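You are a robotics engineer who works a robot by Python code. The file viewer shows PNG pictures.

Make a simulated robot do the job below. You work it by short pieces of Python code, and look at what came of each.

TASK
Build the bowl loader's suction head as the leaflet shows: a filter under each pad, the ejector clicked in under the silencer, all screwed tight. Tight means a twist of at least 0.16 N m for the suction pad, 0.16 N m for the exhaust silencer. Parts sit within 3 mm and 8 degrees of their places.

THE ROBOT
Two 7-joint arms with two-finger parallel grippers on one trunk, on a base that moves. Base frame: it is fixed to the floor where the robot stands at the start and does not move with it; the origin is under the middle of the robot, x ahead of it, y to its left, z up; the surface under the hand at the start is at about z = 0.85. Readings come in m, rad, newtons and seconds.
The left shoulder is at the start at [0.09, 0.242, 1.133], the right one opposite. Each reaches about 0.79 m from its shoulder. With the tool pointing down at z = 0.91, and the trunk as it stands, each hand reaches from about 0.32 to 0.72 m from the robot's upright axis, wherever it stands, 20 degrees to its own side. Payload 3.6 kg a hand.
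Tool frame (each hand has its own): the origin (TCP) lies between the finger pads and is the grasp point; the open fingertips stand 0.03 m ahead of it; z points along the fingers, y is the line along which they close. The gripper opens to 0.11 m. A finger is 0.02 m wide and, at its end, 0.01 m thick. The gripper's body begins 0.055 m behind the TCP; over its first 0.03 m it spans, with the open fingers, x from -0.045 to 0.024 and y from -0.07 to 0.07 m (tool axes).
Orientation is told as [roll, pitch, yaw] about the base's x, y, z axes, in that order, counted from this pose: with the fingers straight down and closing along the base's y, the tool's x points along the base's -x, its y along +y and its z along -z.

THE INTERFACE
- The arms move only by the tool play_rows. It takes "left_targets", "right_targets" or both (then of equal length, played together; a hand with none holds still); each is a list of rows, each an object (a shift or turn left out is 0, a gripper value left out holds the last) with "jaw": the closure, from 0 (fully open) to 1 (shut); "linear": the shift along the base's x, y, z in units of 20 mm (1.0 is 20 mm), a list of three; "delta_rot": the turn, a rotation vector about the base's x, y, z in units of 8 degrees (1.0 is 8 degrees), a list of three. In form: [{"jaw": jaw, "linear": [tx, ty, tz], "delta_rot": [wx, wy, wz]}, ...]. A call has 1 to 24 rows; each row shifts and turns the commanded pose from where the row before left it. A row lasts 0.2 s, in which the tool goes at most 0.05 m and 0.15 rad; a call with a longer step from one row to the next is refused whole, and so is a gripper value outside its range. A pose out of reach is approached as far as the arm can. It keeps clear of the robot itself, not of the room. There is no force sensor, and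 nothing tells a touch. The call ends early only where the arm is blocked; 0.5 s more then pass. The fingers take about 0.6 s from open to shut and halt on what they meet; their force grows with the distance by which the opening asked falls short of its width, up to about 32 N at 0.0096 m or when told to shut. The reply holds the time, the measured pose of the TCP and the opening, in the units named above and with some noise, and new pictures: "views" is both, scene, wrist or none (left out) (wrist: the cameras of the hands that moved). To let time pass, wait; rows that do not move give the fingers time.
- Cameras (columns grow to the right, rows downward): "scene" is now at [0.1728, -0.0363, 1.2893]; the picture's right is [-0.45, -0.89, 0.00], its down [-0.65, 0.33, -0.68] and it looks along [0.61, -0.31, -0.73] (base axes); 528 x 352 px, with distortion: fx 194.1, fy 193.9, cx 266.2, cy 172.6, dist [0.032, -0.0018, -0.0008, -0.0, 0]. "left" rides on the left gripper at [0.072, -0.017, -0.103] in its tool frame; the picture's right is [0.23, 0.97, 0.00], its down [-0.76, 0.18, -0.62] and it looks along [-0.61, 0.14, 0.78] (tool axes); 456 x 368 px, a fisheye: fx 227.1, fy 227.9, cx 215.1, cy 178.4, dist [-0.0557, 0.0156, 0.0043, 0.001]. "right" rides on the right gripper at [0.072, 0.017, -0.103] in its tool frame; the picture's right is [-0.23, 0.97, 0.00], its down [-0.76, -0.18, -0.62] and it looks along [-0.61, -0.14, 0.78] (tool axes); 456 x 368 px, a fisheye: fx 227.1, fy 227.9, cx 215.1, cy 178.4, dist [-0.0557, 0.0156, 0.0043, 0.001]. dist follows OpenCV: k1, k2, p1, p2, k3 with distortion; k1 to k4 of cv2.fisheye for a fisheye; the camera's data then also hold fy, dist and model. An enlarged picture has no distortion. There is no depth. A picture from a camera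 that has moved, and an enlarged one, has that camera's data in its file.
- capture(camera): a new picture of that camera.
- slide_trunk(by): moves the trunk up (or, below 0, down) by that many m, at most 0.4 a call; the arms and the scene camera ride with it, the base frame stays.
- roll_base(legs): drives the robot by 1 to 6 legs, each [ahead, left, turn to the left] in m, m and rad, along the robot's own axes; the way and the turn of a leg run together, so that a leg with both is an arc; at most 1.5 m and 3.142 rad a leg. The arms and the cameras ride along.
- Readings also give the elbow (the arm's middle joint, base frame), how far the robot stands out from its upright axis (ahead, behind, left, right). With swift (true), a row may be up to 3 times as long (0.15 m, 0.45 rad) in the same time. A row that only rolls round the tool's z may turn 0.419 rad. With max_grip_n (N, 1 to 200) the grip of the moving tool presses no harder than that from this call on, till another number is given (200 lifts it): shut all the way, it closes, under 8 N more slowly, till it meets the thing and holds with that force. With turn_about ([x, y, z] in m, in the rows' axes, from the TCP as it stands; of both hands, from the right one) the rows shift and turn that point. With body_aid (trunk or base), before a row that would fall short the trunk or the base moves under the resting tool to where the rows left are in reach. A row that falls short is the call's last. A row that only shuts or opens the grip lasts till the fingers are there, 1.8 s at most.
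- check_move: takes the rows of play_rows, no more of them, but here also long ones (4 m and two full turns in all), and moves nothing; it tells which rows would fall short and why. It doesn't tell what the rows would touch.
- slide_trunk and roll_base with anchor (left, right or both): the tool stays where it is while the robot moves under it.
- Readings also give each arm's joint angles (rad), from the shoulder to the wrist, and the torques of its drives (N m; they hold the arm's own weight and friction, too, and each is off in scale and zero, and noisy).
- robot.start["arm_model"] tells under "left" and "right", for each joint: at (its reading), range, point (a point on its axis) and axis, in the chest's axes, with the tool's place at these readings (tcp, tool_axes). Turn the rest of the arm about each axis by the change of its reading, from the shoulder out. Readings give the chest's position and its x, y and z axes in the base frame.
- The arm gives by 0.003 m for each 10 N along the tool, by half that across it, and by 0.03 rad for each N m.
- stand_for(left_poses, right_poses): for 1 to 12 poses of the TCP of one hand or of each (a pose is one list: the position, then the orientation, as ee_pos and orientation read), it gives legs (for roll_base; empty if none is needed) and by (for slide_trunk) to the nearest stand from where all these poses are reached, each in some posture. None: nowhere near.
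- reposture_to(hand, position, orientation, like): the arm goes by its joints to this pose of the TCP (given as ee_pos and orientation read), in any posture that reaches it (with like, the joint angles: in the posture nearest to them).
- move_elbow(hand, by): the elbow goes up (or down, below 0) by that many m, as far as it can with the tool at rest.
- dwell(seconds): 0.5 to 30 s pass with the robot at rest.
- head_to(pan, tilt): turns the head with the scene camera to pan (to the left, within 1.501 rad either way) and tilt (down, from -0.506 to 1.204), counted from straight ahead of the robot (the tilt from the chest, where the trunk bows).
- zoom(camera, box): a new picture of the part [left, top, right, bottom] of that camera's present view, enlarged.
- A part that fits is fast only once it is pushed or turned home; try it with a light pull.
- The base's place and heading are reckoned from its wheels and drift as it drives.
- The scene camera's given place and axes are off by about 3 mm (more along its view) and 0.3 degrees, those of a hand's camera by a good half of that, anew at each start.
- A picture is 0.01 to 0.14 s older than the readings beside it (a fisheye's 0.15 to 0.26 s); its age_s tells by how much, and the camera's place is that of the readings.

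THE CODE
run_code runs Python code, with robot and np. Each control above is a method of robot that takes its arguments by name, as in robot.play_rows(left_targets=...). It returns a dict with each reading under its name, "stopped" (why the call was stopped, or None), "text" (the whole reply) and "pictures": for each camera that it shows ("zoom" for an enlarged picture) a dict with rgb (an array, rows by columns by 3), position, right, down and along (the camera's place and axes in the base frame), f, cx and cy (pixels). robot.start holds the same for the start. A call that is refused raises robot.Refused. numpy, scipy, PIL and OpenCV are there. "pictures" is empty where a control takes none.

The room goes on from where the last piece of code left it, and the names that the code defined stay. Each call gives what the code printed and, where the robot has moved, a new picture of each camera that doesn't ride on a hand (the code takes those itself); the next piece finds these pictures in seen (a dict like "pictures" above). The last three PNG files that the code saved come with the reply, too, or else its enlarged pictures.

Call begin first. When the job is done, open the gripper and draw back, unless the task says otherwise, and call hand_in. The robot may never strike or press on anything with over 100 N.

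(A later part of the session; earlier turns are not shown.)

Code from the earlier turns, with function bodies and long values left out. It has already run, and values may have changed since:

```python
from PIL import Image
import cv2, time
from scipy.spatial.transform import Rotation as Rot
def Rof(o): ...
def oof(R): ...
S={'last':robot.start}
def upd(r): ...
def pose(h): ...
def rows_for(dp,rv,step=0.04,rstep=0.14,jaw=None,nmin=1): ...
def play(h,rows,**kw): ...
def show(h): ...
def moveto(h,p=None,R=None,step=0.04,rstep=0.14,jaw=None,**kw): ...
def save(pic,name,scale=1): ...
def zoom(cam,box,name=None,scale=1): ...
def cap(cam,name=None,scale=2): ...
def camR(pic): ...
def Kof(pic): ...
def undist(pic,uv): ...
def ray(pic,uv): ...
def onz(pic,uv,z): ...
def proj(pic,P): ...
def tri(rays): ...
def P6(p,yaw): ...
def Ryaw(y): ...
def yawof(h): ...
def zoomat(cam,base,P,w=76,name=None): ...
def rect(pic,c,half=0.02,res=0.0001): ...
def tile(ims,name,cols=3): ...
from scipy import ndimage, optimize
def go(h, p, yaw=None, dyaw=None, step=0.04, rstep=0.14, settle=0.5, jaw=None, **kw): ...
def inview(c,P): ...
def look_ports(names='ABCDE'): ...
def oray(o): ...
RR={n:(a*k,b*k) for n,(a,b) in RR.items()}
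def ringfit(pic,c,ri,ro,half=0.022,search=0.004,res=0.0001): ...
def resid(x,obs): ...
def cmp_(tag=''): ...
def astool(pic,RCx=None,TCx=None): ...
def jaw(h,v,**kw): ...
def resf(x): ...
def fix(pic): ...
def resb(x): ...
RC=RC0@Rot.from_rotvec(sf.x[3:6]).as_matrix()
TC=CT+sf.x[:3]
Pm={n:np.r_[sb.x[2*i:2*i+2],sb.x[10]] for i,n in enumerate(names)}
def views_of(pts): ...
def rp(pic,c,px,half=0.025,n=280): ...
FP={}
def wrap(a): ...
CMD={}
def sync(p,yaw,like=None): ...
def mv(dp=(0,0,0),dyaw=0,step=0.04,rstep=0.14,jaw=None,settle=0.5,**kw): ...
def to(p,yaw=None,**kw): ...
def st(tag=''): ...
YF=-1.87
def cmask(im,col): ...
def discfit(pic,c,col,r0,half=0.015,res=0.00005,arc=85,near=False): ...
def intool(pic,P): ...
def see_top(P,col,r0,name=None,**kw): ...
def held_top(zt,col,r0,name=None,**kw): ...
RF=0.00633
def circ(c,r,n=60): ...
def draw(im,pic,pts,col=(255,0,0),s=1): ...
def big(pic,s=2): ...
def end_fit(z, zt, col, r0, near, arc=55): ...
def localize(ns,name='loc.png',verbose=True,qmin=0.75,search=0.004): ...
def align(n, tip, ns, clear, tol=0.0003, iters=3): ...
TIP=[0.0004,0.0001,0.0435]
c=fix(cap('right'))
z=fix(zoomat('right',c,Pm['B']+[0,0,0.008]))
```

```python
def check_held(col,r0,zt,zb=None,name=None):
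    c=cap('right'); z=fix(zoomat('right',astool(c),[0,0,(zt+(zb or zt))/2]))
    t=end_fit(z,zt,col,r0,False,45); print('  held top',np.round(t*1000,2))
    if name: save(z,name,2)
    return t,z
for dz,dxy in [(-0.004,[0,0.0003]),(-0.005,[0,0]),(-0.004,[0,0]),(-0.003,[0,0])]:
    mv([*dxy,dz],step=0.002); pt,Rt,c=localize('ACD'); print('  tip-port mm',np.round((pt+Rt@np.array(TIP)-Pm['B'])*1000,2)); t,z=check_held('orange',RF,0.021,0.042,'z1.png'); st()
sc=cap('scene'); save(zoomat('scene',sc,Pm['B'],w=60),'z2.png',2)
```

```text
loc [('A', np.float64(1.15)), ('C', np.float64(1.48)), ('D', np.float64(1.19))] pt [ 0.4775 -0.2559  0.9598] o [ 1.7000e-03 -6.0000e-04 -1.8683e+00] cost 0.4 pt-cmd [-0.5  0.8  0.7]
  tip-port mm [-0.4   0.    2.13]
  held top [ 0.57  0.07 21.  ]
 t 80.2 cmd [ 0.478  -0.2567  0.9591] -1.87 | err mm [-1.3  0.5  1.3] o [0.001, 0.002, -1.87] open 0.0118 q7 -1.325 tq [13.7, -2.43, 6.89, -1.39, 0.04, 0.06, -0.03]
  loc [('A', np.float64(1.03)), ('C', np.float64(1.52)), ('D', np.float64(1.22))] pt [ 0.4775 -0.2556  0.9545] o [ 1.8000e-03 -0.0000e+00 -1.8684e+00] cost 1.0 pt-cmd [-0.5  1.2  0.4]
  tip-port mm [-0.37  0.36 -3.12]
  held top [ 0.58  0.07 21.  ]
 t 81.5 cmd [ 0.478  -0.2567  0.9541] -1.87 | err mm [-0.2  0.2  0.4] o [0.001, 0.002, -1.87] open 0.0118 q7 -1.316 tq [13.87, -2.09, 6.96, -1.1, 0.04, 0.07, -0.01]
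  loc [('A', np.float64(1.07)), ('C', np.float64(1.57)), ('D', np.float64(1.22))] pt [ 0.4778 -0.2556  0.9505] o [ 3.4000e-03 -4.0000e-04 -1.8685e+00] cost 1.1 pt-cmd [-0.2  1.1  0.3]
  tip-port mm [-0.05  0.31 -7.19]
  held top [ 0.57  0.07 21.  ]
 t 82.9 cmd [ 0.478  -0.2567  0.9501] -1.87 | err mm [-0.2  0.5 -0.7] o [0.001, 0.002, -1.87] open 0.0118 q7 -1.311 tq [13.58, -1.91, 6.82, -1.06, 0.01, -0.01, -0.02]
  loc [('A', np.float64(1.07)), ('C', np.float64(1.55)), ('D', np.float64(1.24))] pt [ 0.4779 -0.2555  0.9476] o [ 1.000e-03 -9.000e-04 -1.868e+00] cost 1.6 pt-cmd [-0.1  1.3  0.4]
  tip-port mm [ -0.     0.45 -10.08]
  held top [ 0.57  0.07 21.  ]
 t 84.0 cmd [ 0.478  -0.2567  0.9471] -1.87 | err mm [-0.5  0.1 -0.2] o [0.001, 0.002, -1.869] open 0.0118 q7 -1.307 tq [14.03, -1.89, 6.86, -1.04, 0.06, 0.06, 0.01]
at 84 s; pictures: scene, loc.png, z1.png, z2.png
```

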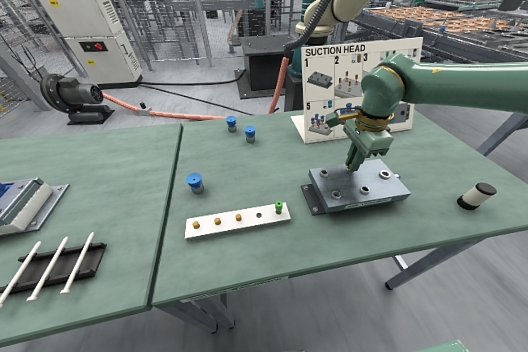

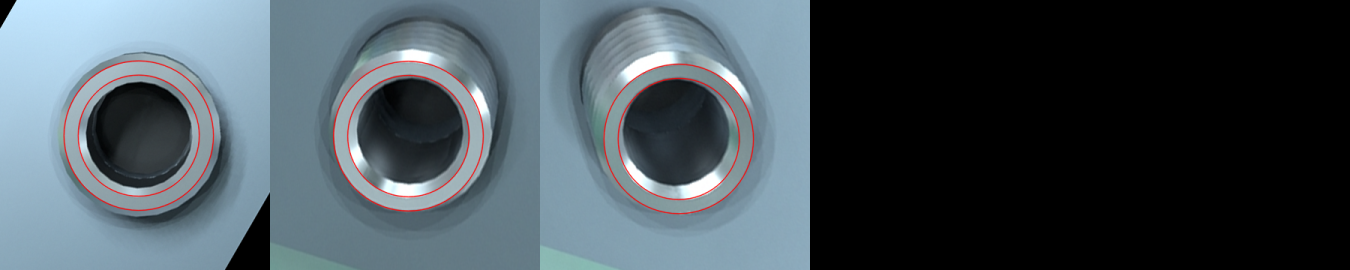

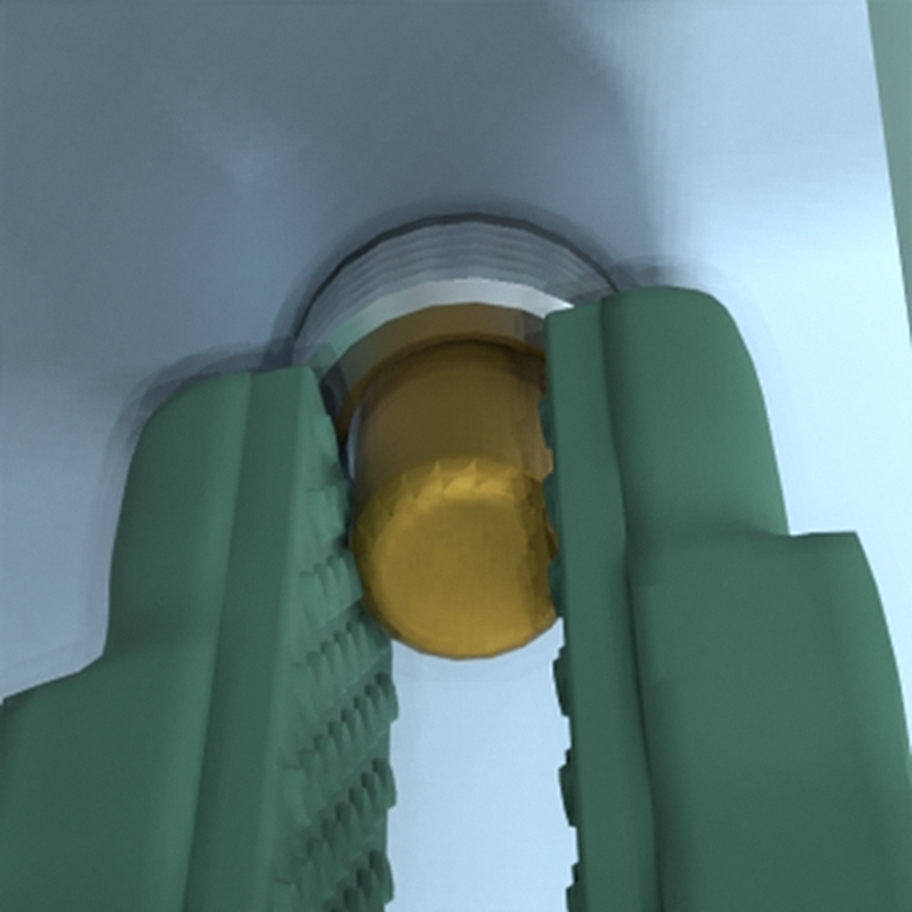

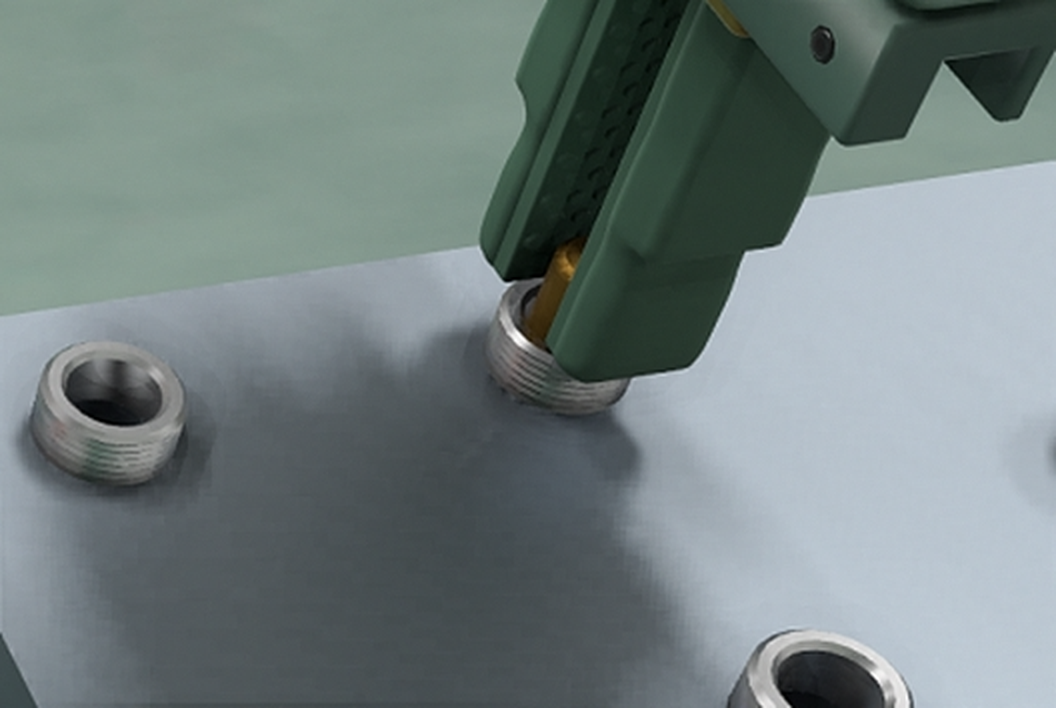

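```python
mv([0,0,-0.002],step=0.002); pt,Rt,c=localize('ACD'); print('  tip-port mm',np.round((pt+Rt@np.array(TIP)-Pm['B'])*1000,2)); t,z=check_held('orange',RF,0.021,0.042)
jaw('right',0.7); upd(robot.dwell(seconds=0.5)); st()
def seat_height(n,ns,col='orange',r0=RF,zg=0.011,name='z1.png'):
    pt,Rt,c=localize(ns,name=None)
    z=zoomat('right',c,Pm[n]+[0,0,zg/2]); z=dict(z); z['position']=pt+Rt@TC; z['right'],z['down'],z['along']=(Rt@RC).T.copy()
    Q,r,e,im=discfit(z,Pm[n]+[0,0,zg],col,r0,arc=70)
    d=Q-z['position']; k=((Pm[n]-z['position'])[:2]@d[:2])/(d[:2]@d[:2]); Qa=z['position']+d*k; Qs=z['position']+d*r0/r
    print('  rim above port (axis) mm',np.round((Qa-Pm[n])*1000,2),'(scale)',np.round((Qs-Pm[n])*1000,2))
    if name: save(z,name,2)
    return z
seat_height('B','ACD')
mv([0,0,0.04],step=0.01)
sc=cap('scene'); save(zoomat('scene',sc,Pm['B'],w=60),'z2.png',2)
```

```text
loc [('A', np.float64(1.06)), ('C', np.float64(1.59)), ('D', np.float64(1.25))] pt [ 0.4781 -0.2553  0.9454] o [ 2.4000e-03 -1.3000e-03 -1.8672e+00] cost 0.9 pt-cmd [0.1 1.4 0.3]
  tip-port mm [  0.25   0.55 -12.24]
  held top [ 0.58  0.06 21.  ]
 t 86.2 cmd [ 0.478  -0.2567  0.9451] -1.87 | err mm [1.7 1.7 1.2] o [0.001, 0.002, -1.869] open 0.0327 q7 -1.306 tq [13.65, -2.13, 6.67, -1.21, 0.03, 0.03, -0.1]
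  loc [('A', np.float64(1.1)), ('C', np.float64(1.58)), ('D', np.float64(1.27))] pt [ 0.4786 -0.2555  0.9459] o [ 1.8000e-03 -1.1000e-03 -1.8673e+00] cost 0.8 pt-cmd [0.6 1.3 0.8]
  rim above port (axis) mm [-0.06  0.03  8.66] (scale) [-0.32 -0.42  7.78]
at 88 s; pictures: scene, loc.png, z1.png, z2.png
```

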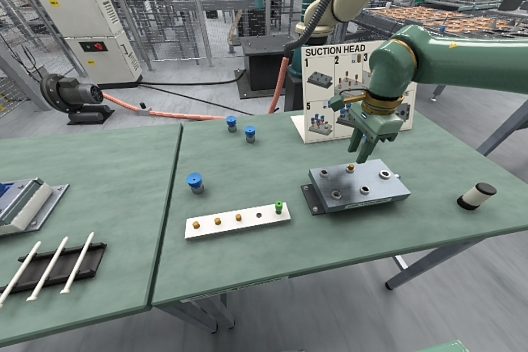

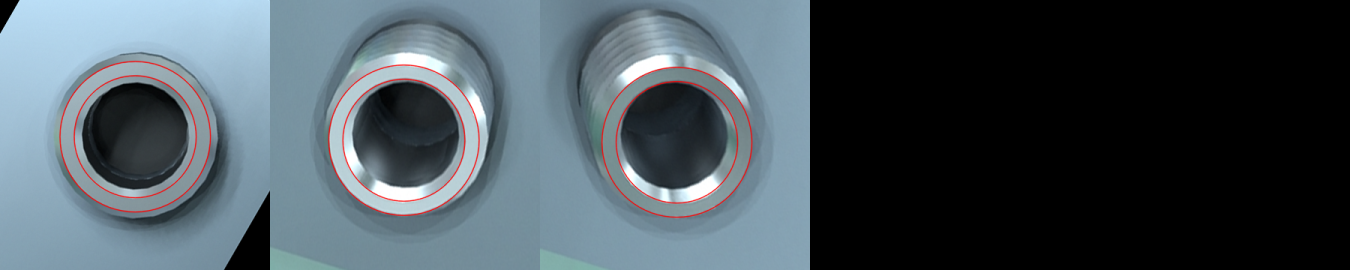

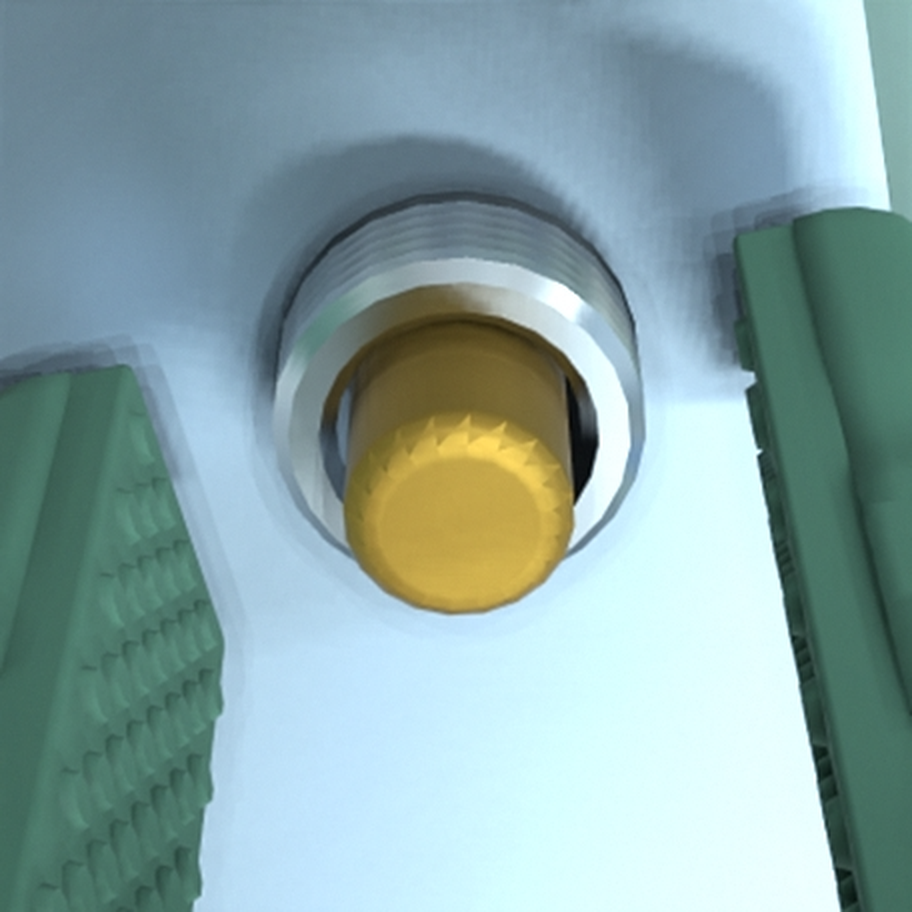

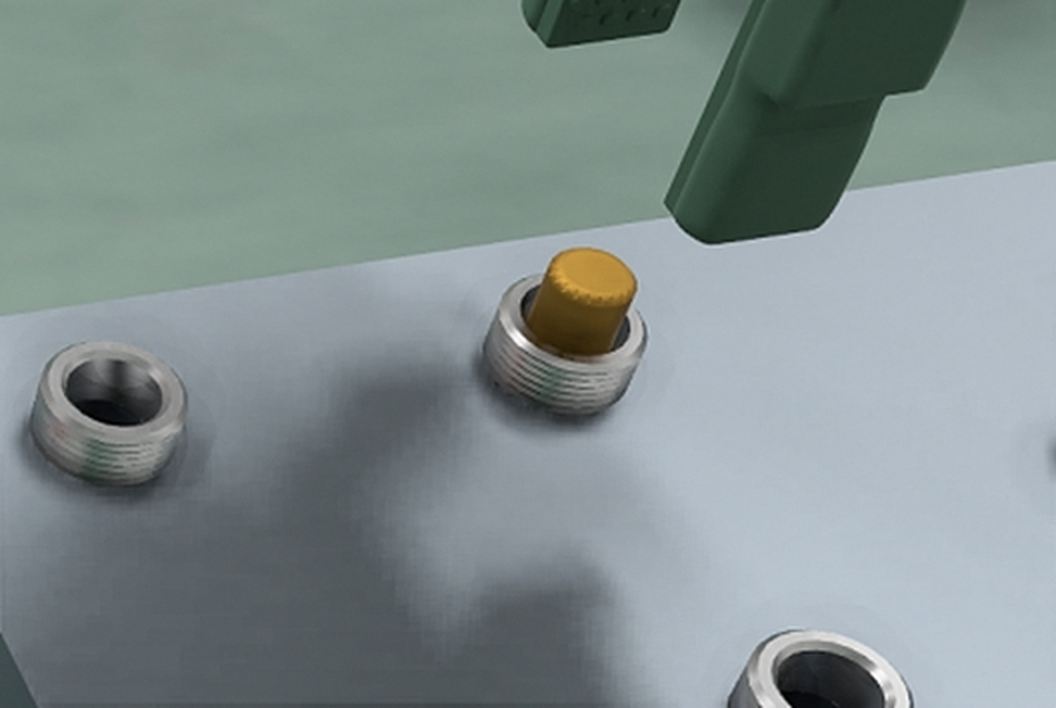

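```python
def pick_filter(n):
    P=FP[n]; rim=P-[0,0,0.0015]
    to([CMD['p'][0],CMD['p'][1],0.99],settle=0); to([P[0],P[1],0.98],YF,jaw=0.68,settle=0); to([P[0],P[1],0.918],step=0.02)
    Q,Qs,z=see_top(rim,'orange',RF); v=intool(z,Qs)
    assert abs(v[0])<0.005 and abs(v[1])<0.005 and abs(v[2]-0.0395)<0.004, v
    mv(z['Rt']@(v-[0,0,0.026]),step=0.006)
    Q,Qs,z=see_top(rim,'orange',RF); v=intool(z,Qs); assert np.linalg.norm(v-[0,0,0.026])<0.003
    mv(z['Rt']@(v-[0,0,0.0212]),step=0.003)
    Q,Qs,z=see_top(rim,'orange',RF); v=intool(z,Qs); assert np.linalg.norm(v-[0,0,0.0212])<0.002
    jaw('right',1.0,max_grip_n=22); upd(robot.dwell(seconds=0.5)); st('gripped')
    mv([0,0,0.02],step=0.004,settle=0); mv([0,0,0.02],step=0.01)
    t,z=check_held('orange',RF,v[2],v[2]+0.021,'z1.png'); b=end_fit(z,v[2]+0.021,'orange',RF,True,45); print('  bottom',np.round(b*1000,2))
    to([CMD['p'][0],CMD['p'][1],0.99],settle=0)
    return b+[0,0,0.0015]
TIP=pick_filter('f3')
to([Pm['D'][0],Pm['D'][1],0.99],settle=0); to([Pm['D'][0],Pm['D'][1],0.972],step=0.01)
e,pt,Rt=align('D',TIP,'ABCD',0.005,tol=0.0005,iters=2)
c=fix(cap('right')); z=fix(zoomat('right',c,Pm['D']+[0,0,0.008])); save(z,'z2.png',2)
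```

```text
rim [0.5064 0.0654 0.8783] r 6.39 res 0.026 in tool mm [-0.08  0.63 40.81] scaled [ 0.55  0.77 39.57]
  rim [0.5057 0.0652 0.8783] r 6.38 res 0.029 in tool mm [-0.65 -0.68 27.81] scaled [-0.12 -0.56 26.87]
  rim [0.5061 0.0652 0.8783] r 6.37 res 0.029 in tool mm [-1.14  0.37 21.9 ] scaled [-0.64  0.47 21.07]
gripped t 97.0 cmd [0.5067 0.0647 0.8988] -1.87 | err mm [-1.1  0.3 -0.8] o [-0.002, -0.001, -1.87] open 0.0119 q7 -0.508 tq [15.14, 0.59, 6.81, -0.6, 0.0, 0.06, -0.04]
  held top [-0.52 -0.03 21.07]
  bottom [-0.49  0.48 42.07]
  loc [('A', np.float64(1.99)), ('B', np.float64(1.48)), ('C', np.float64(1.05)), ('D', np.float64(0.92))] pt [ 0.4065 -0.233   0.9731] o [-5.0000e-04 -1.6000e-03 -1.8689e+00] cost 2.9 pt-cmd [-1.   1.   1.1]
  err mm [  0.71  -0.28 -10.39]
  loc [('A', np.float64(1.99)), ('B', np.float64(1.44)), ('C', np.float64(1.12)), ('D', np.float64(0.85))] pt [ 0.4071 -0.233   0.9622] o [-1.4000e-03 -1.9000e-03 -1.8682e+00] cost 4.1 pt-cmd [-1.1  1.2  0.6]
  err mm [ 0.19 -0.27  0.48]
at 105 s; pictures: scene, z1.png, loc.png, z2.png
```

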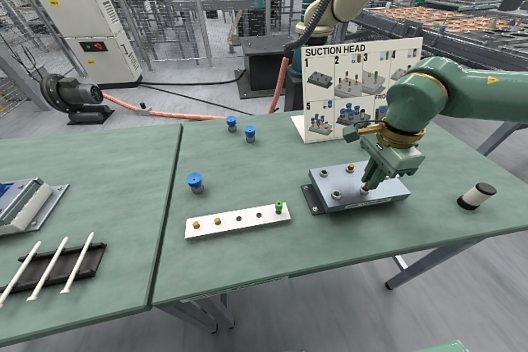

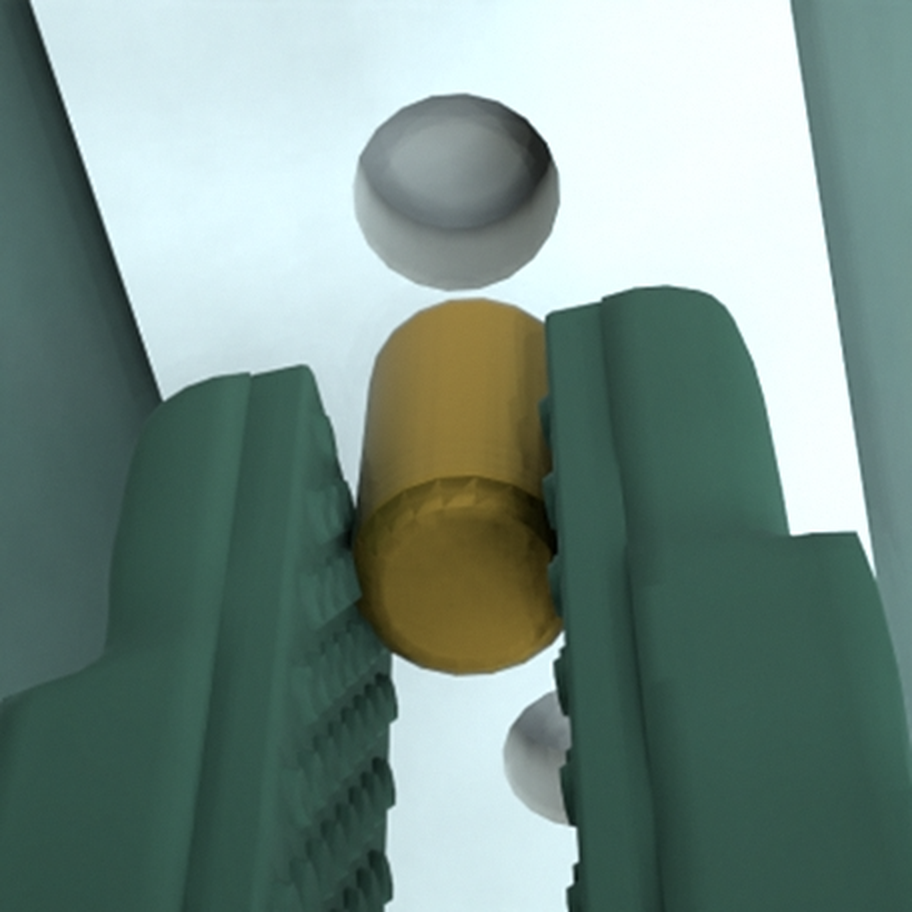

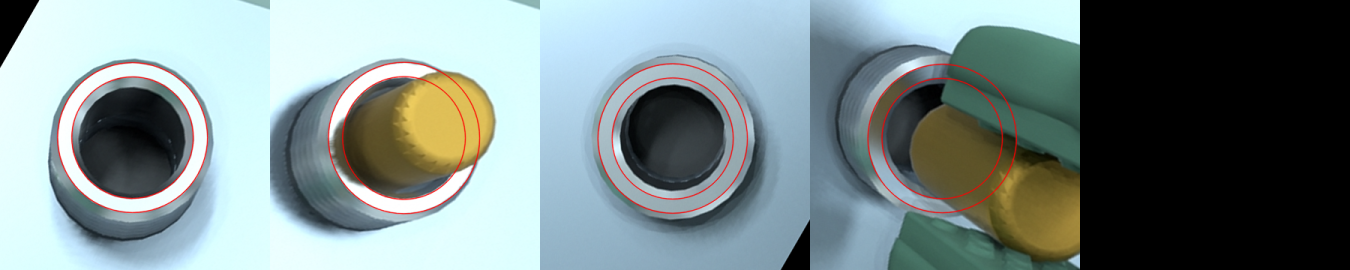

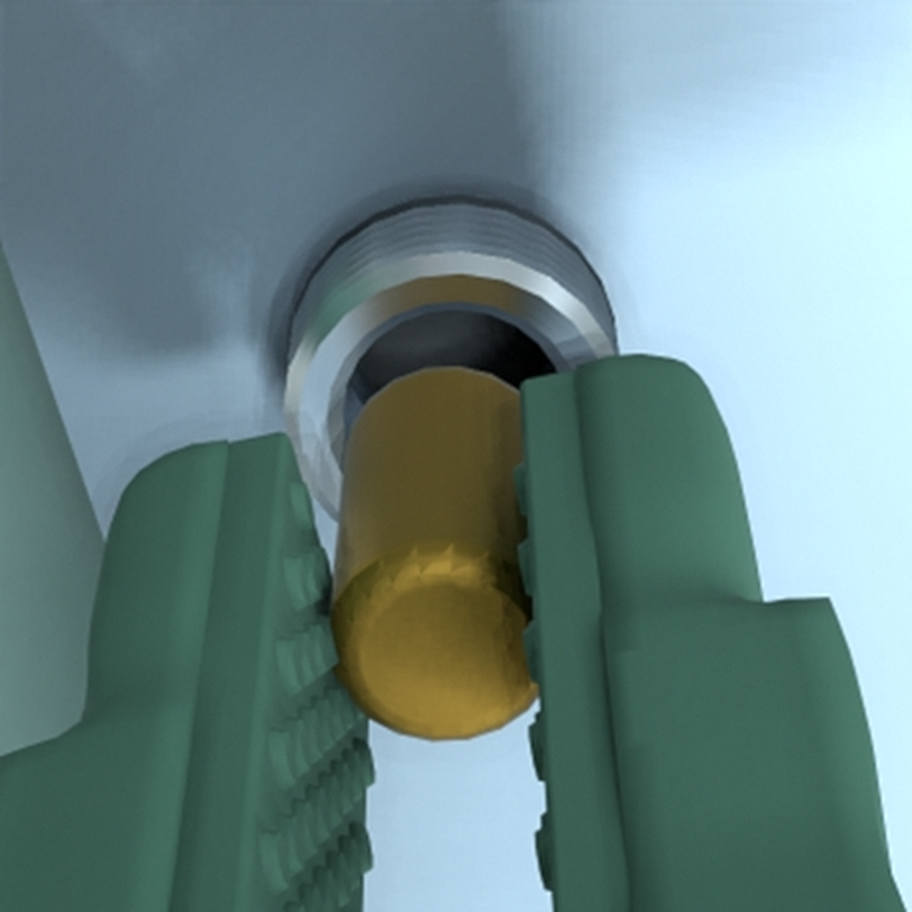

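```python
def insert_filter(n,ns,TIP):
    for depth in (-0.001,0.004,0.009,0.012):
        pt,Rt,c=localize(ns,verbose=False); e=Pm[n]-[0,0,depth]-(pt+Rt@np.array(TIP)); print('  to go',np.round(e*1000,2))
        assert np.linalg.norm(e[:2])<0.0018
        e[:2]*=0.6; mv(e,step=0.002)
        t,z=check_held('orange',RF,TIP[2]-0.0225,TIP[2]-0.0015)
        if depth<0: t0=t
        assert np.linalg.norm(t-t0)<0.001
    jaw('right',0.7); upd(robot.dwell(seconds=0.5))
    seat_height(n,ns); mv([0,0,0.04],step=0.01,settle=0)
insert_filter('D','ABC',TIP)
TIP=pick_filter('f2')
YG=-1.87-np.pi
to([Pm['A'][0],Pm['A'][1],0.99],YG,settle=0); to([Pm['A'][0],Pm['A'][1],0.972],step=0.01); st()
e,pt,Rt=align('A',TIP,'ABCDE',0.005,tol=0.0005,iters=2)
c=fix(cap('right')); z=fix(zoomat('right',c,Pm['A']+[0,0,0.008])); save(z,'z2.png',2)
```

```text
to go [ 0.2 -0.3 -3.3]
  held top [-0.56 -0.03 21.07]
  to go [-0.41 -0.29 -5.29]
  held top [-0.56 -0.03 21.07]
  to go [ 0.15  0.05 -5.18]
  held top [-0.56 -0.03 21.07]
  to go [-0.26  0.49 -2.82]
  held top [-0.56 -0.04 21.07]
  loc [('A', np.float64(1.97)), ('B', np.float64(1.45)), ('C', np.float64(1.07))] pt [ 0.4074 -0.2331  0.9459] o [-5.0000e-04 -2.5000e-03 -1.8683e+00] cost 0.8 pt-cmd [-0.7  1.2  0.9]
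  rim above port (axis) mm [-0.19  0.1   8.97] (scale) [-0.53 -0.52  7.79]
  rim [0.5206 0.1135 0.8782] r 6.39 res 0.025 in tool mm [ 0.5   0.26 41.87] scaled [ 1.22  0.41 40.44]
  rim [0.521  0.1124 0.8782] r 6.36 res 0.028 in tool mm [-1.32 -0.27 26.85] scaled [-0.95 -0.19 26.21]
  rim [0.5214 0.1136 0.8782] r 6.38 res 0.03 in tool mm [ 0.17  0.29 22.11] scaled [ 0.73  0.41 21.15]
gripped t 122.4 cmd [0.5213 0.1124 0.8986] -1.87 | err mm [-0.8  0.5  0.7] o [0.001, -0.002, -1.869] open 0.0117 q7 -0.506 tq [14.79, -0.02, 6.42, -0.27, 0.13, 0.1, -0.05]
  held top [ 0.03  0.05 21.15]
  bottom [-2.000e-02  6.000e-02  4.215e+01]
 t 132.0 cmd [ 0.5   -0.184  0.972] 1.272 | err mm [-0.4 -0.5  0.6] o [0.0, -0.001, 1.272] open 0.0117 q7 1.866 tq [14.94, -0.41, 6.38, -0.23, 0.03, 0.03, -0.07]
  loc [('A', np.float64(1.33)), ('B', np.float64(1.98)), ('C', np.float64(1.36)), ('D', np.float64(1.19))] pt [ 0.4993 -0.1839  0.973 ] o [1.2000e-03 3.0000e-04 1.2721e+00] cost 0.9 pt-cmd [-0.7  0.1  1. ]
  err mm [  0.85  -0.16 -10.16]
  loc [('A', np.float64(1.0)), ('B', np.float64(1.98)), ('C', np.float64(1.38)), ('D', np.float64(1.23))] pt [ 0.5008 -0.1842  0.9629] o [ 0.0017 -0.0016  1.2725] cost 0.8 pt-cmd [-0.1 -0.1  1. ]
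  err mm [-0.68  0.13 -0.05]
  loc [('A', np.float64(1.03)), ('B', np.float64(1.99)), ('C', np.float64(1.37)), ('D', np.float64(1.22))] pt [ 0.5005 -0.184   0.9622] o [ 0.0029 -0.0014  1.272 ] cost 1.4 pt-cmd [0.3 0.  0.4]
  err mm [-0.3  -0.11  0.62]
at 134 s; pictures: scene, z1.png, loc.png, z2.png
```

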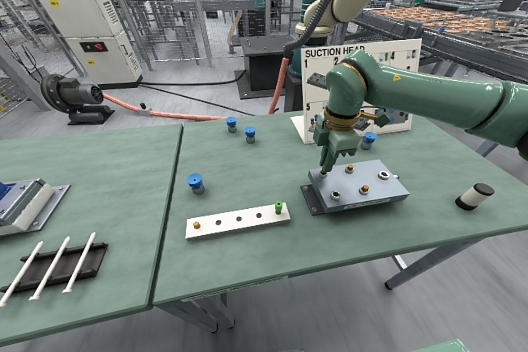

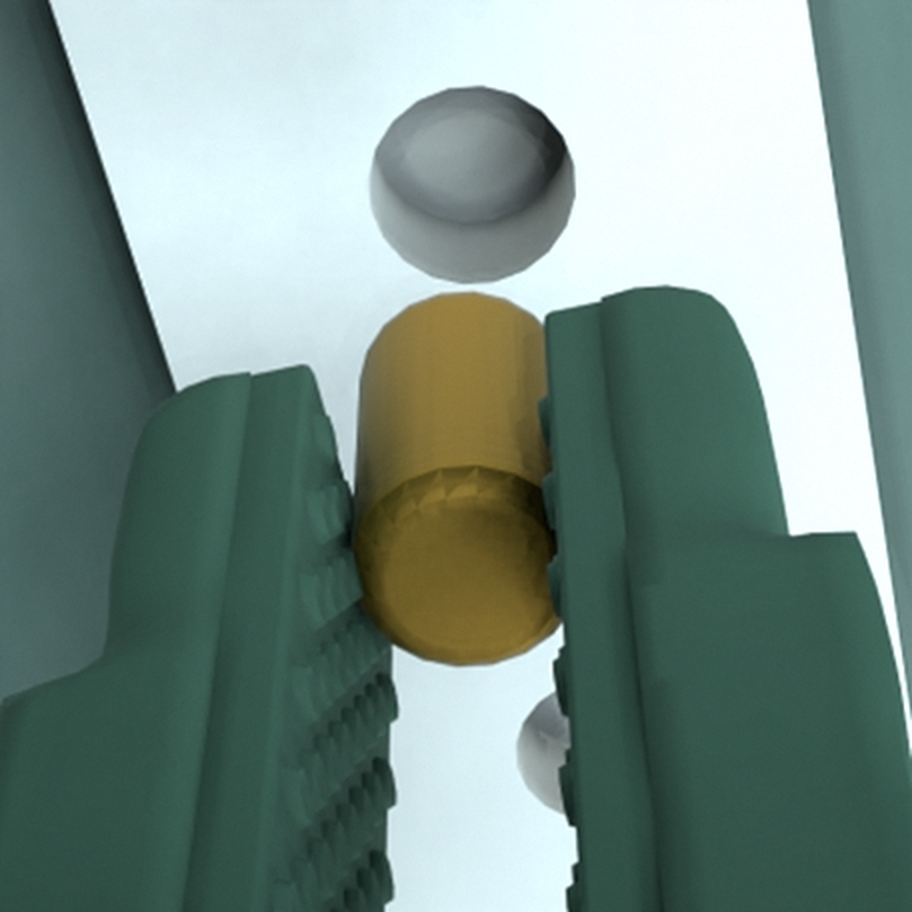

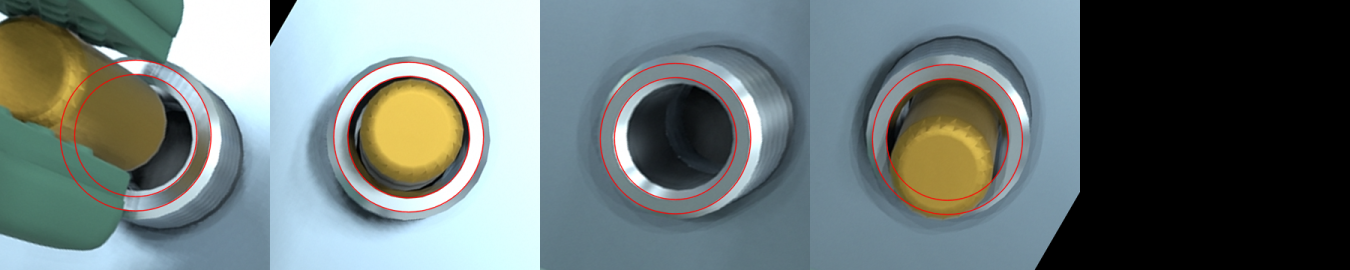

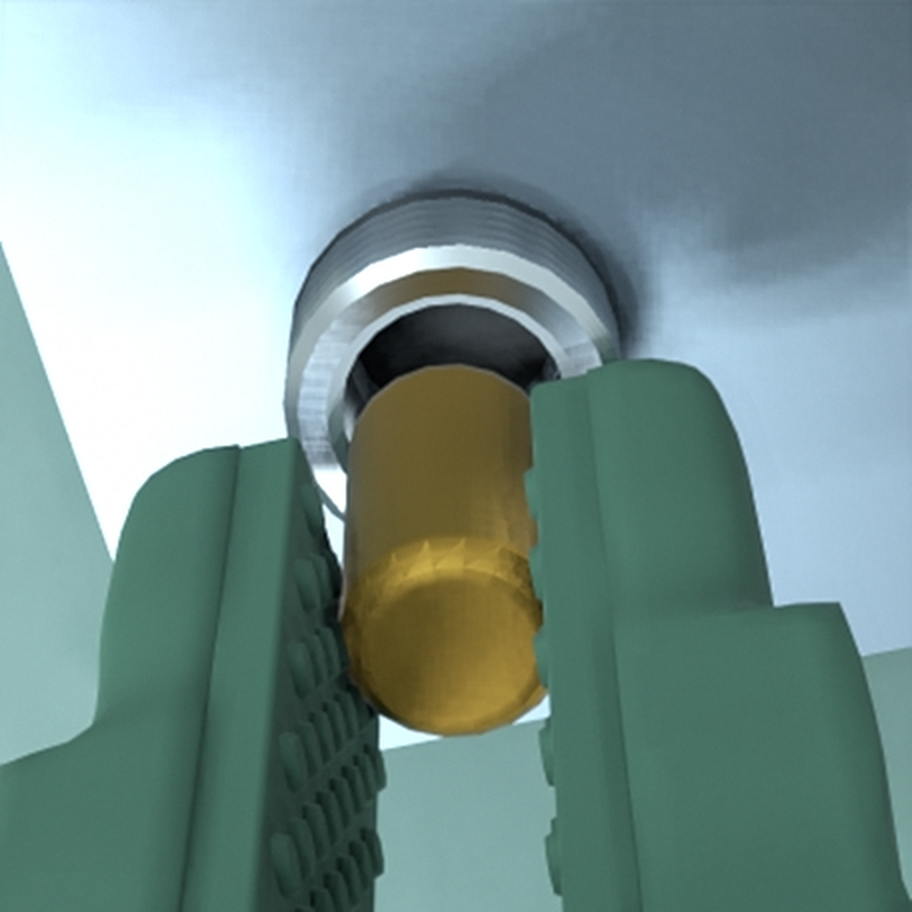

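```python
insert_filter('A','BCD',TIP)
TIP=pick_filter('f1')
to([Pm['C'][0],Pm['C'][1],0.99],YG,settle=0); to([Pm['C'][0],Pm['C'][1],0.972],step=0.01); st()
e,pt,Rt=align('C',TIP,'ABCDE',0.005,tol=0.0005,iters=2)
c=fix(cap('right')); z=fix(zoomat('right',c,Pm['C']+[0,0,0.008])); save(z,'z2.png',2)
```

```text
to go [-0.31 -0.12 -3.54]
  held top [1.000e-02 6.000e-02 2.115e+01]
  to go [ 0.07  0.03 -5.18]
  held top [2.000e-02 6.000e-02 2.115e+01]
  to go [ 0.2  -0.31 -5.47]
  held top [1.000e-02 6.000e-02 2.115e+01]
  to go [ 0.27  0.36 -3.22]
  held top [2.000e-02 5.000e-02 2.115e+01]
  loc [('B', np.float64(1.99)), ('C', np.float64(1.47))] pt [ 0.4995 -0.184   0.9454] o [ 1.2000e-03 -8.0000e-04  1.2715e+00] cost 0.2 pt-cmd [-0.9  0.1  1.1]
  rim above port (axis) mm [-0.28  0.16  9.37] (scale) [0.33 1.23 7.31]
  rim [0.5349 0.1611 0.8782] r 6.44 res 0.026 in tool mm [-0.85  0.5  42.77] scaled [ 0.45  0.77 40.2 ]
  rim [0.5358 0.1618 0.8782] r 6.4 res 0.03 in tool mm [-1.45 -0.12 28.22] scaled [-0.6   0.07 26.73]
  rim [0.5353 0.1608 0.8782] r 6.4 res 0.031 in tool mm [-0.5   0.12 22.54] scaled [ 0.29  0.29 21.19]
gripped t 153.7 cmd [0.5364 0.1596 0.8983] -1.87 | err mm [-0.9  1.1  1.2] o [0.002, -0.002, -1.868] open 0.0117 q7 -0.536 tq [14.7, 0.15, 6.1, -0.74, -0.11, -0.06, -0.07]
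  held top [ 0.86  0.07 21.19]
  bottom [ 0.75  0.15 42.19]
 t 163.7 cmd [ 0.4294 -0.1623  0.972 ] 1.272 | err mm [0.4 0.9 1.9] o [0.004, 0.005, 1.27] open 0.0117 q7 2.023 tq [12.87, -0.1, 6.08, -0.32, 0.0, 0.06, -0.04]
  loc [('A', np.float64(1.35)), ('B', np.float64(1.55)), ('C', np.float64(1.32)), ('D', np.float64(1.97))] pt [ 0.4299 -0.1612  0.9745] o [0.0074 0.0061 1.2707] cost 4.1 pt-cmd [0.4 1.1 2.5]
  err mm [  0.32  -0.24 -11.65]
  loc [('A', np.float64(1.34)), ('B', np.float64(1.53)), ('C', np.float64(0.98)), ('D', np.float64(1.97))] pt [ 0.4299 -0.162   0.9624] o [0.0092 0.0044 1.2708] cost 6.8 pt-cmd [0.2 0.6 2.1]
  err mm [0.31 0.42 0.43]
  loc [('A', np.float64(1.34)), ('B', np.float64(1.54)), ('C', np.float64(1.0)), ('D', np.float64(1.97))] pt [ 0.4308 -0.1612  0.9626] o [0.0055 0.0058 1.271 ] cost 3.4 pt-cmd [0.7 1.  1.8]
  err mm [-0.66 -0.3   0.25]
at 166 s; pictures: scene, z1.png, loc.png, z2.png
```

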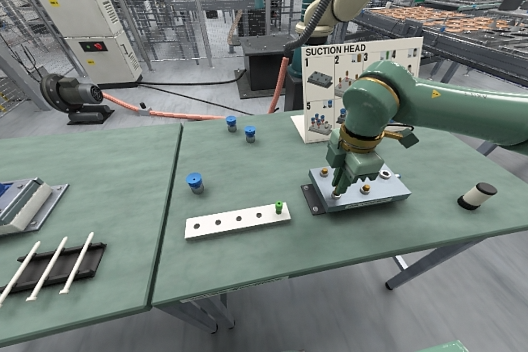

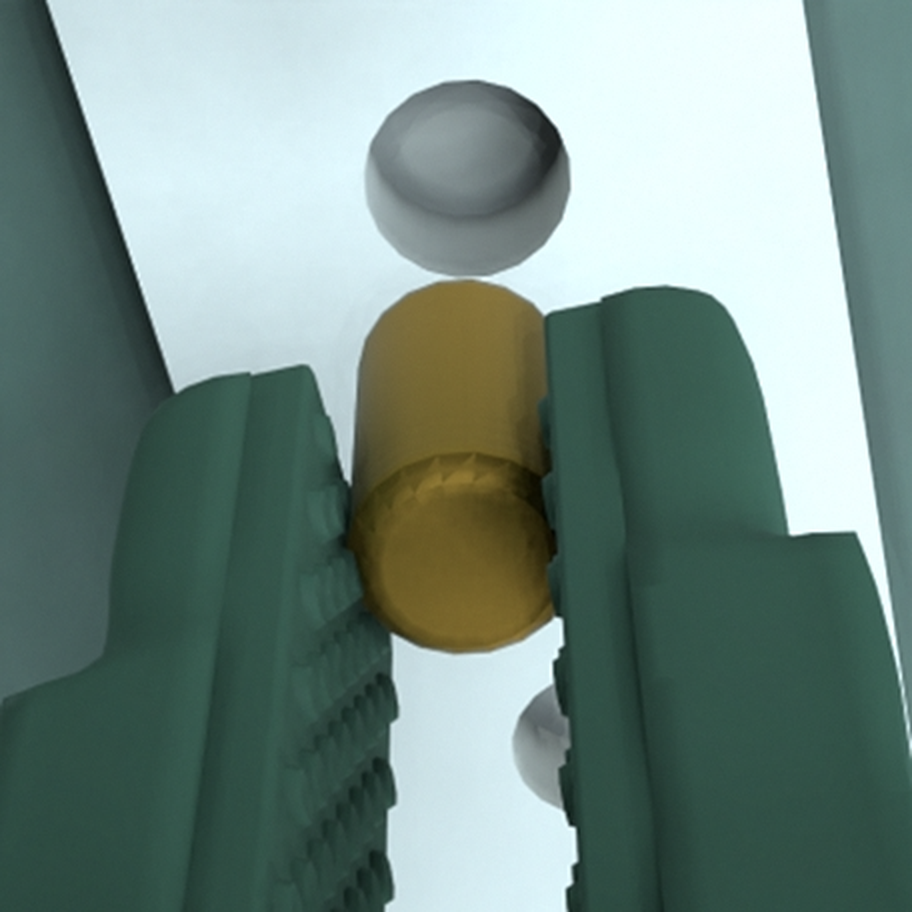

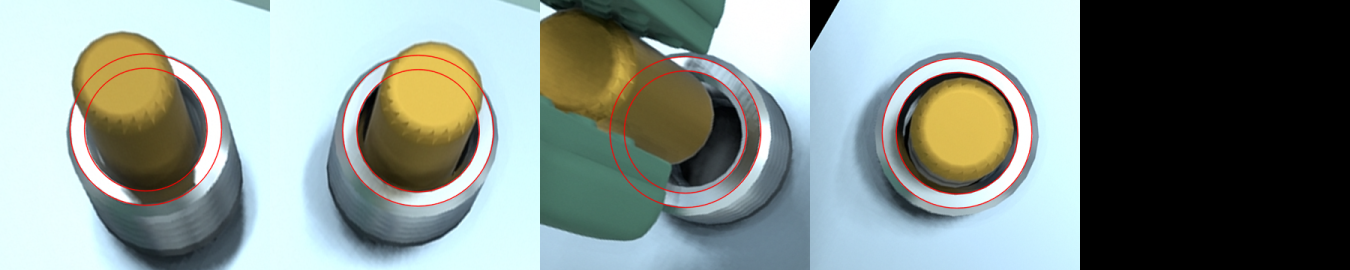

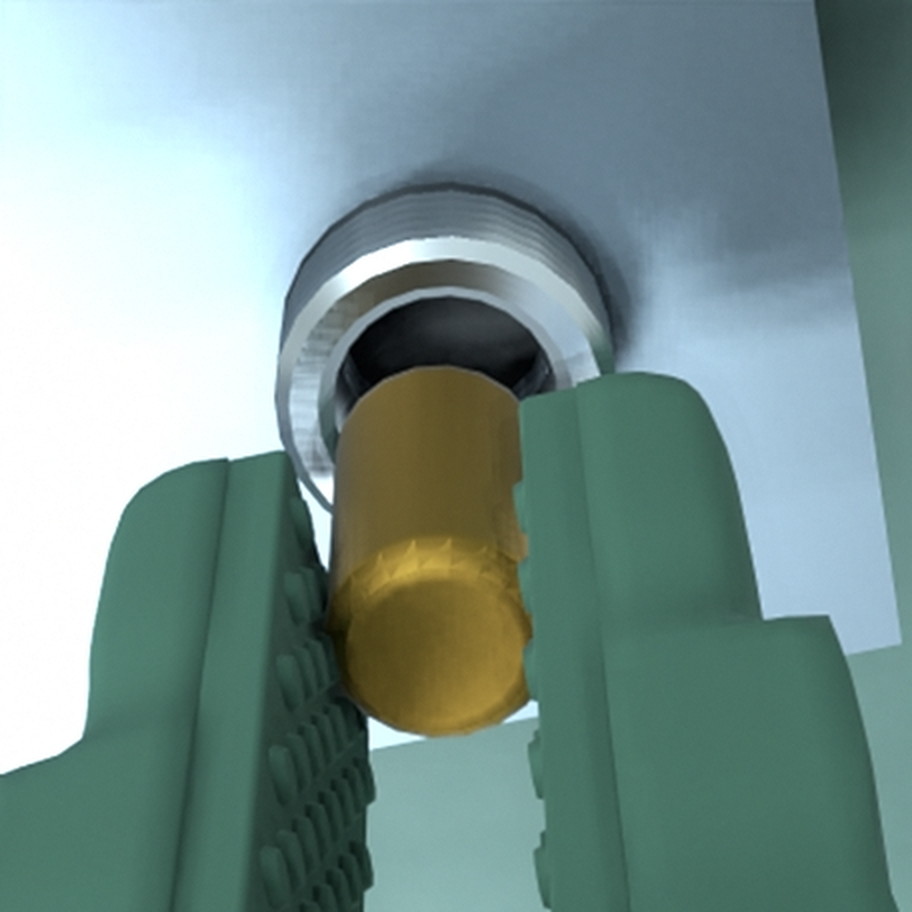

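```python
insert_filter('C','ABD',TIP)
jaw('right',1.0,max_grip_n=22)
to([CMD['p'][0],CMD['p'][1],Pm['C'][2]+0.03+0.014],step=0.01)
for i in range(4):
    pt,Rt,c=localize('ABD',verbose=False); print('tip above port',round((pt[2]-0.03-Pm['C'][2])*1000,2),'pt-cmd',np.round((pt-CMD['p'])*1000,2),S['last']['right_joint torques'])
    mv([0,0,-0.002],step=0.001)
pt,Rt,c=localize('ABD',verbose=False); print('tip above port',round((pt[2]-0.03-Pm['C'][2])*1000,2),'pt-cmd',np.round((pt-CMD['p'])*1000,2),S['last']['right_joint torques'])
mv([0,0,0.012],step=0.004); jaw('right',0.6); upd(robot.dwell(seconds=0.5))
seat_height('C','ABD')
mv([0,0,0.05],step=0.02)
sc=cap('scene'); save(zoomat('scene',sc,(Pm['B']+Pm['C'])/2,w=80),'z2.png',2)
```

```text
to go [-0.69 -0.28 -3.65]
  held top [ 0.84  0.08 21.19]
  to go [ 0.09 -0.08 -4.76]
  held top [ 0.84  0.08 21.19]
  to go [-0.02 -0.08 -5.26]
  held top [ 0.83  0.08 21.19]
  to go [ 0.34 -0.2  -2.53]
  held top [ 0.83  0.07 21.19]
  loc [('A', np.float64(1.33)), ('B', np.float64(1.49)), ('D', np.float64(1.98))] pt [ 0.4297 -0.1614  0.9462] o [ 0.0047 -0.0023  1.2715] cost 1.0 pt-cmd [-0.2  1.1  1.6]
  rim above port (axis) mm [-0.13  0.07  9.82] (scale) [0.73 1.61 6.84]
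tip above port 15.58 pt-cmd [-0.51  1.29  1.58] [13.16, 1.06, 6.41, -0.26, -0.03, 0.04, -0.06]
tip above port 14.18 pt-cmd [-0.02  1.22  2.18] [11.72, 0.03, 6.27, -0.28, 0.02, 0.06, -0.06]
tip above port 11.11 pt-cmd [0.14 0.58 1.11] [12.53, 0.04, 6.1, -0.02, 0.02, 0.01, -0.06]
tip above port 10.49 pt-cmd [-0.37  0.96  2.49] [11.61, 1.03, 5.68, -0.41, 0.08, 0.09, -0.02]
tip above port 10.38 pt-cmd [-0.25  0.99  4.38] [10.58, -0.11, 4.49, -0.3, -0.11, -0.1, -0.04]
  loc [('A', np.float64(1.35)), ('B', np.float64(1.53)), ('D', np.float64(1.98))] pt [ 0.4298 -0.161   0.9639] o [2.0000e-04 1.0000e-03 1.2713e+00] cost 1.5 pt-cmd [-0.1  1.5  1.7]
  rim above port (axis) mm [-0.1   0.05 10.  ] (scale) [0.3  0.76 8.43]
at 185 s; pictures: scene, loc.png, z1.png, z2.png
```

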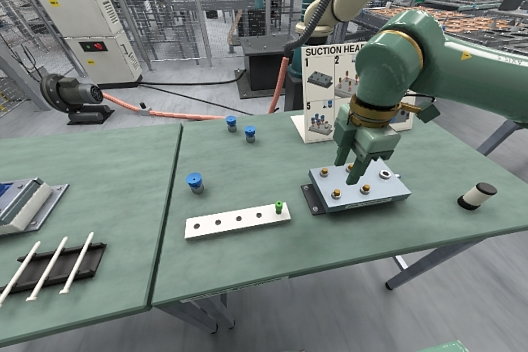

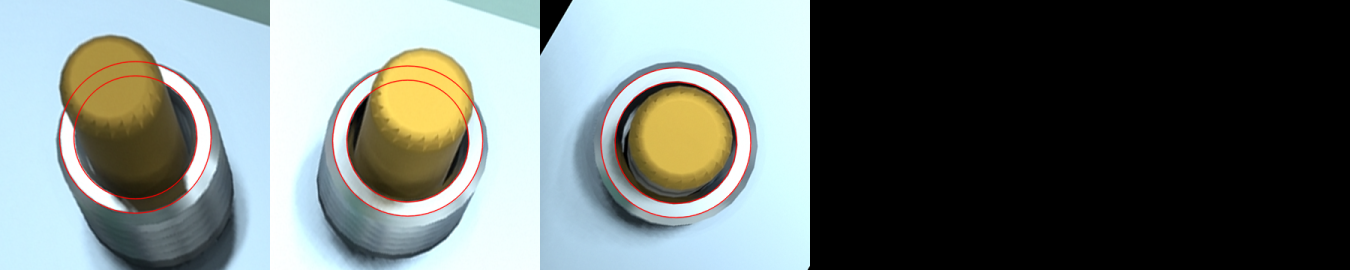

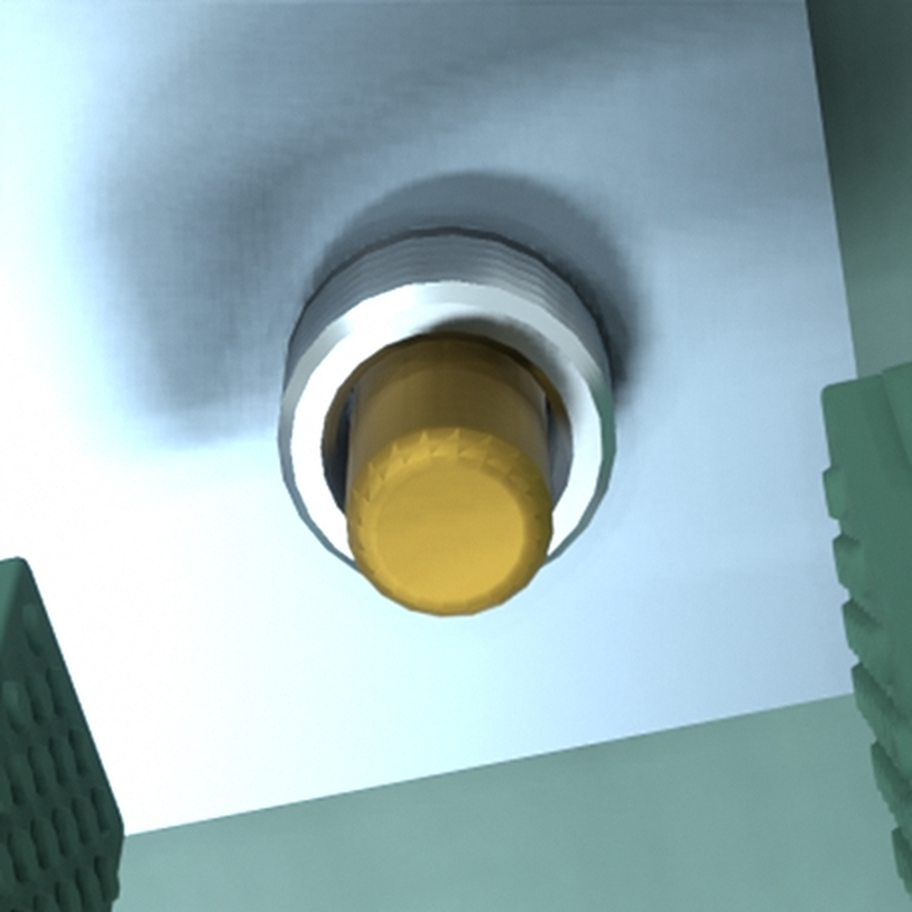

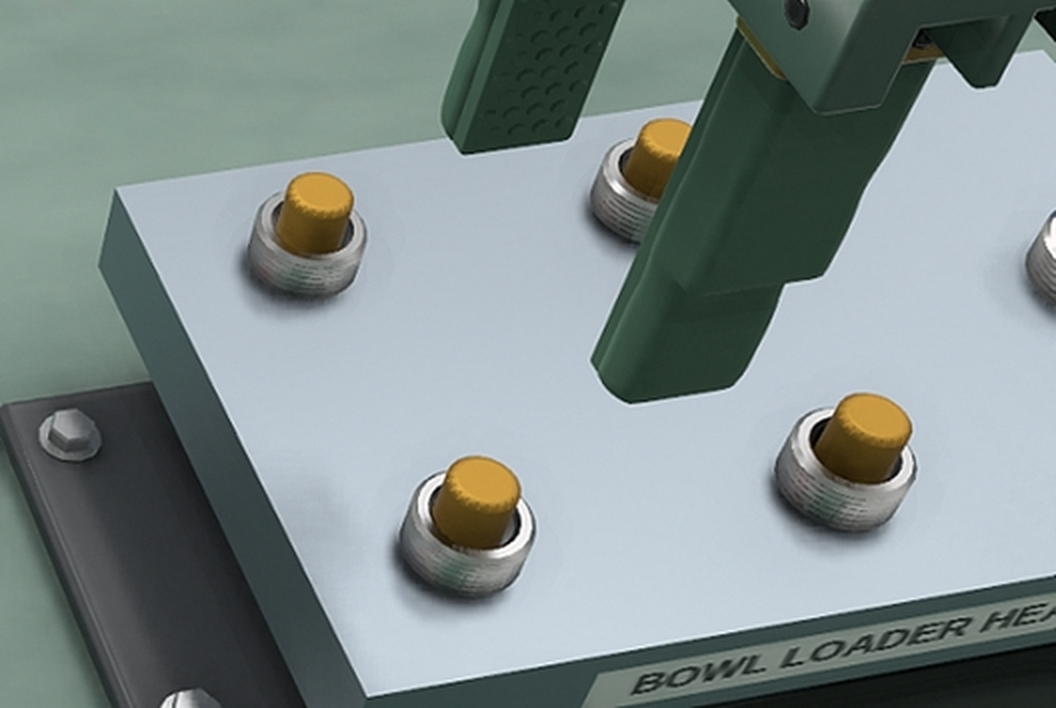

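```python
P=FP['ej']
to([CMD['p'][0],CMD['p'][1],1.0],settle=0); to([P[0],P[1],1.0],YF,jaw=0.62,settle=0); to([P[0],P[1],0.945],step=0.02); st()
Q,Qs,z=see_top(P-[0,0,0.001],'green',0.008,'z2.png'); 
c=fix(cap('right')); z=fix(zoomat('right',c,P-[0,0,0.015])); save(z,'z1.png',2); EZ=z
# ejector as drawn in the leaflet
sc=cap('scene'); zoom('scene',[366,50,396,95],'z3.png',2)
```

```text
t 192.5 cmd [ 0.4774 -0.031   0.945 ] -1.87 | err mm [0.4 0.4 1.2] o [-0.001, 0.004, -1.87] open 0.0413 q7 -0.658 tq [15.05, 0.5, 6.91, -0.9, 0.02, -0.01, -0.02]
  rim [ 0.478  -0.0298  0.9025] r 8.69 res 0.034 in tool mm [ 2.000e-02 -7.600e-01  4.466e+01] scaled [ 5.8   0.55 32.99]
at 192 s; pictures: scene, z2.png, z1.png, z3.png
```

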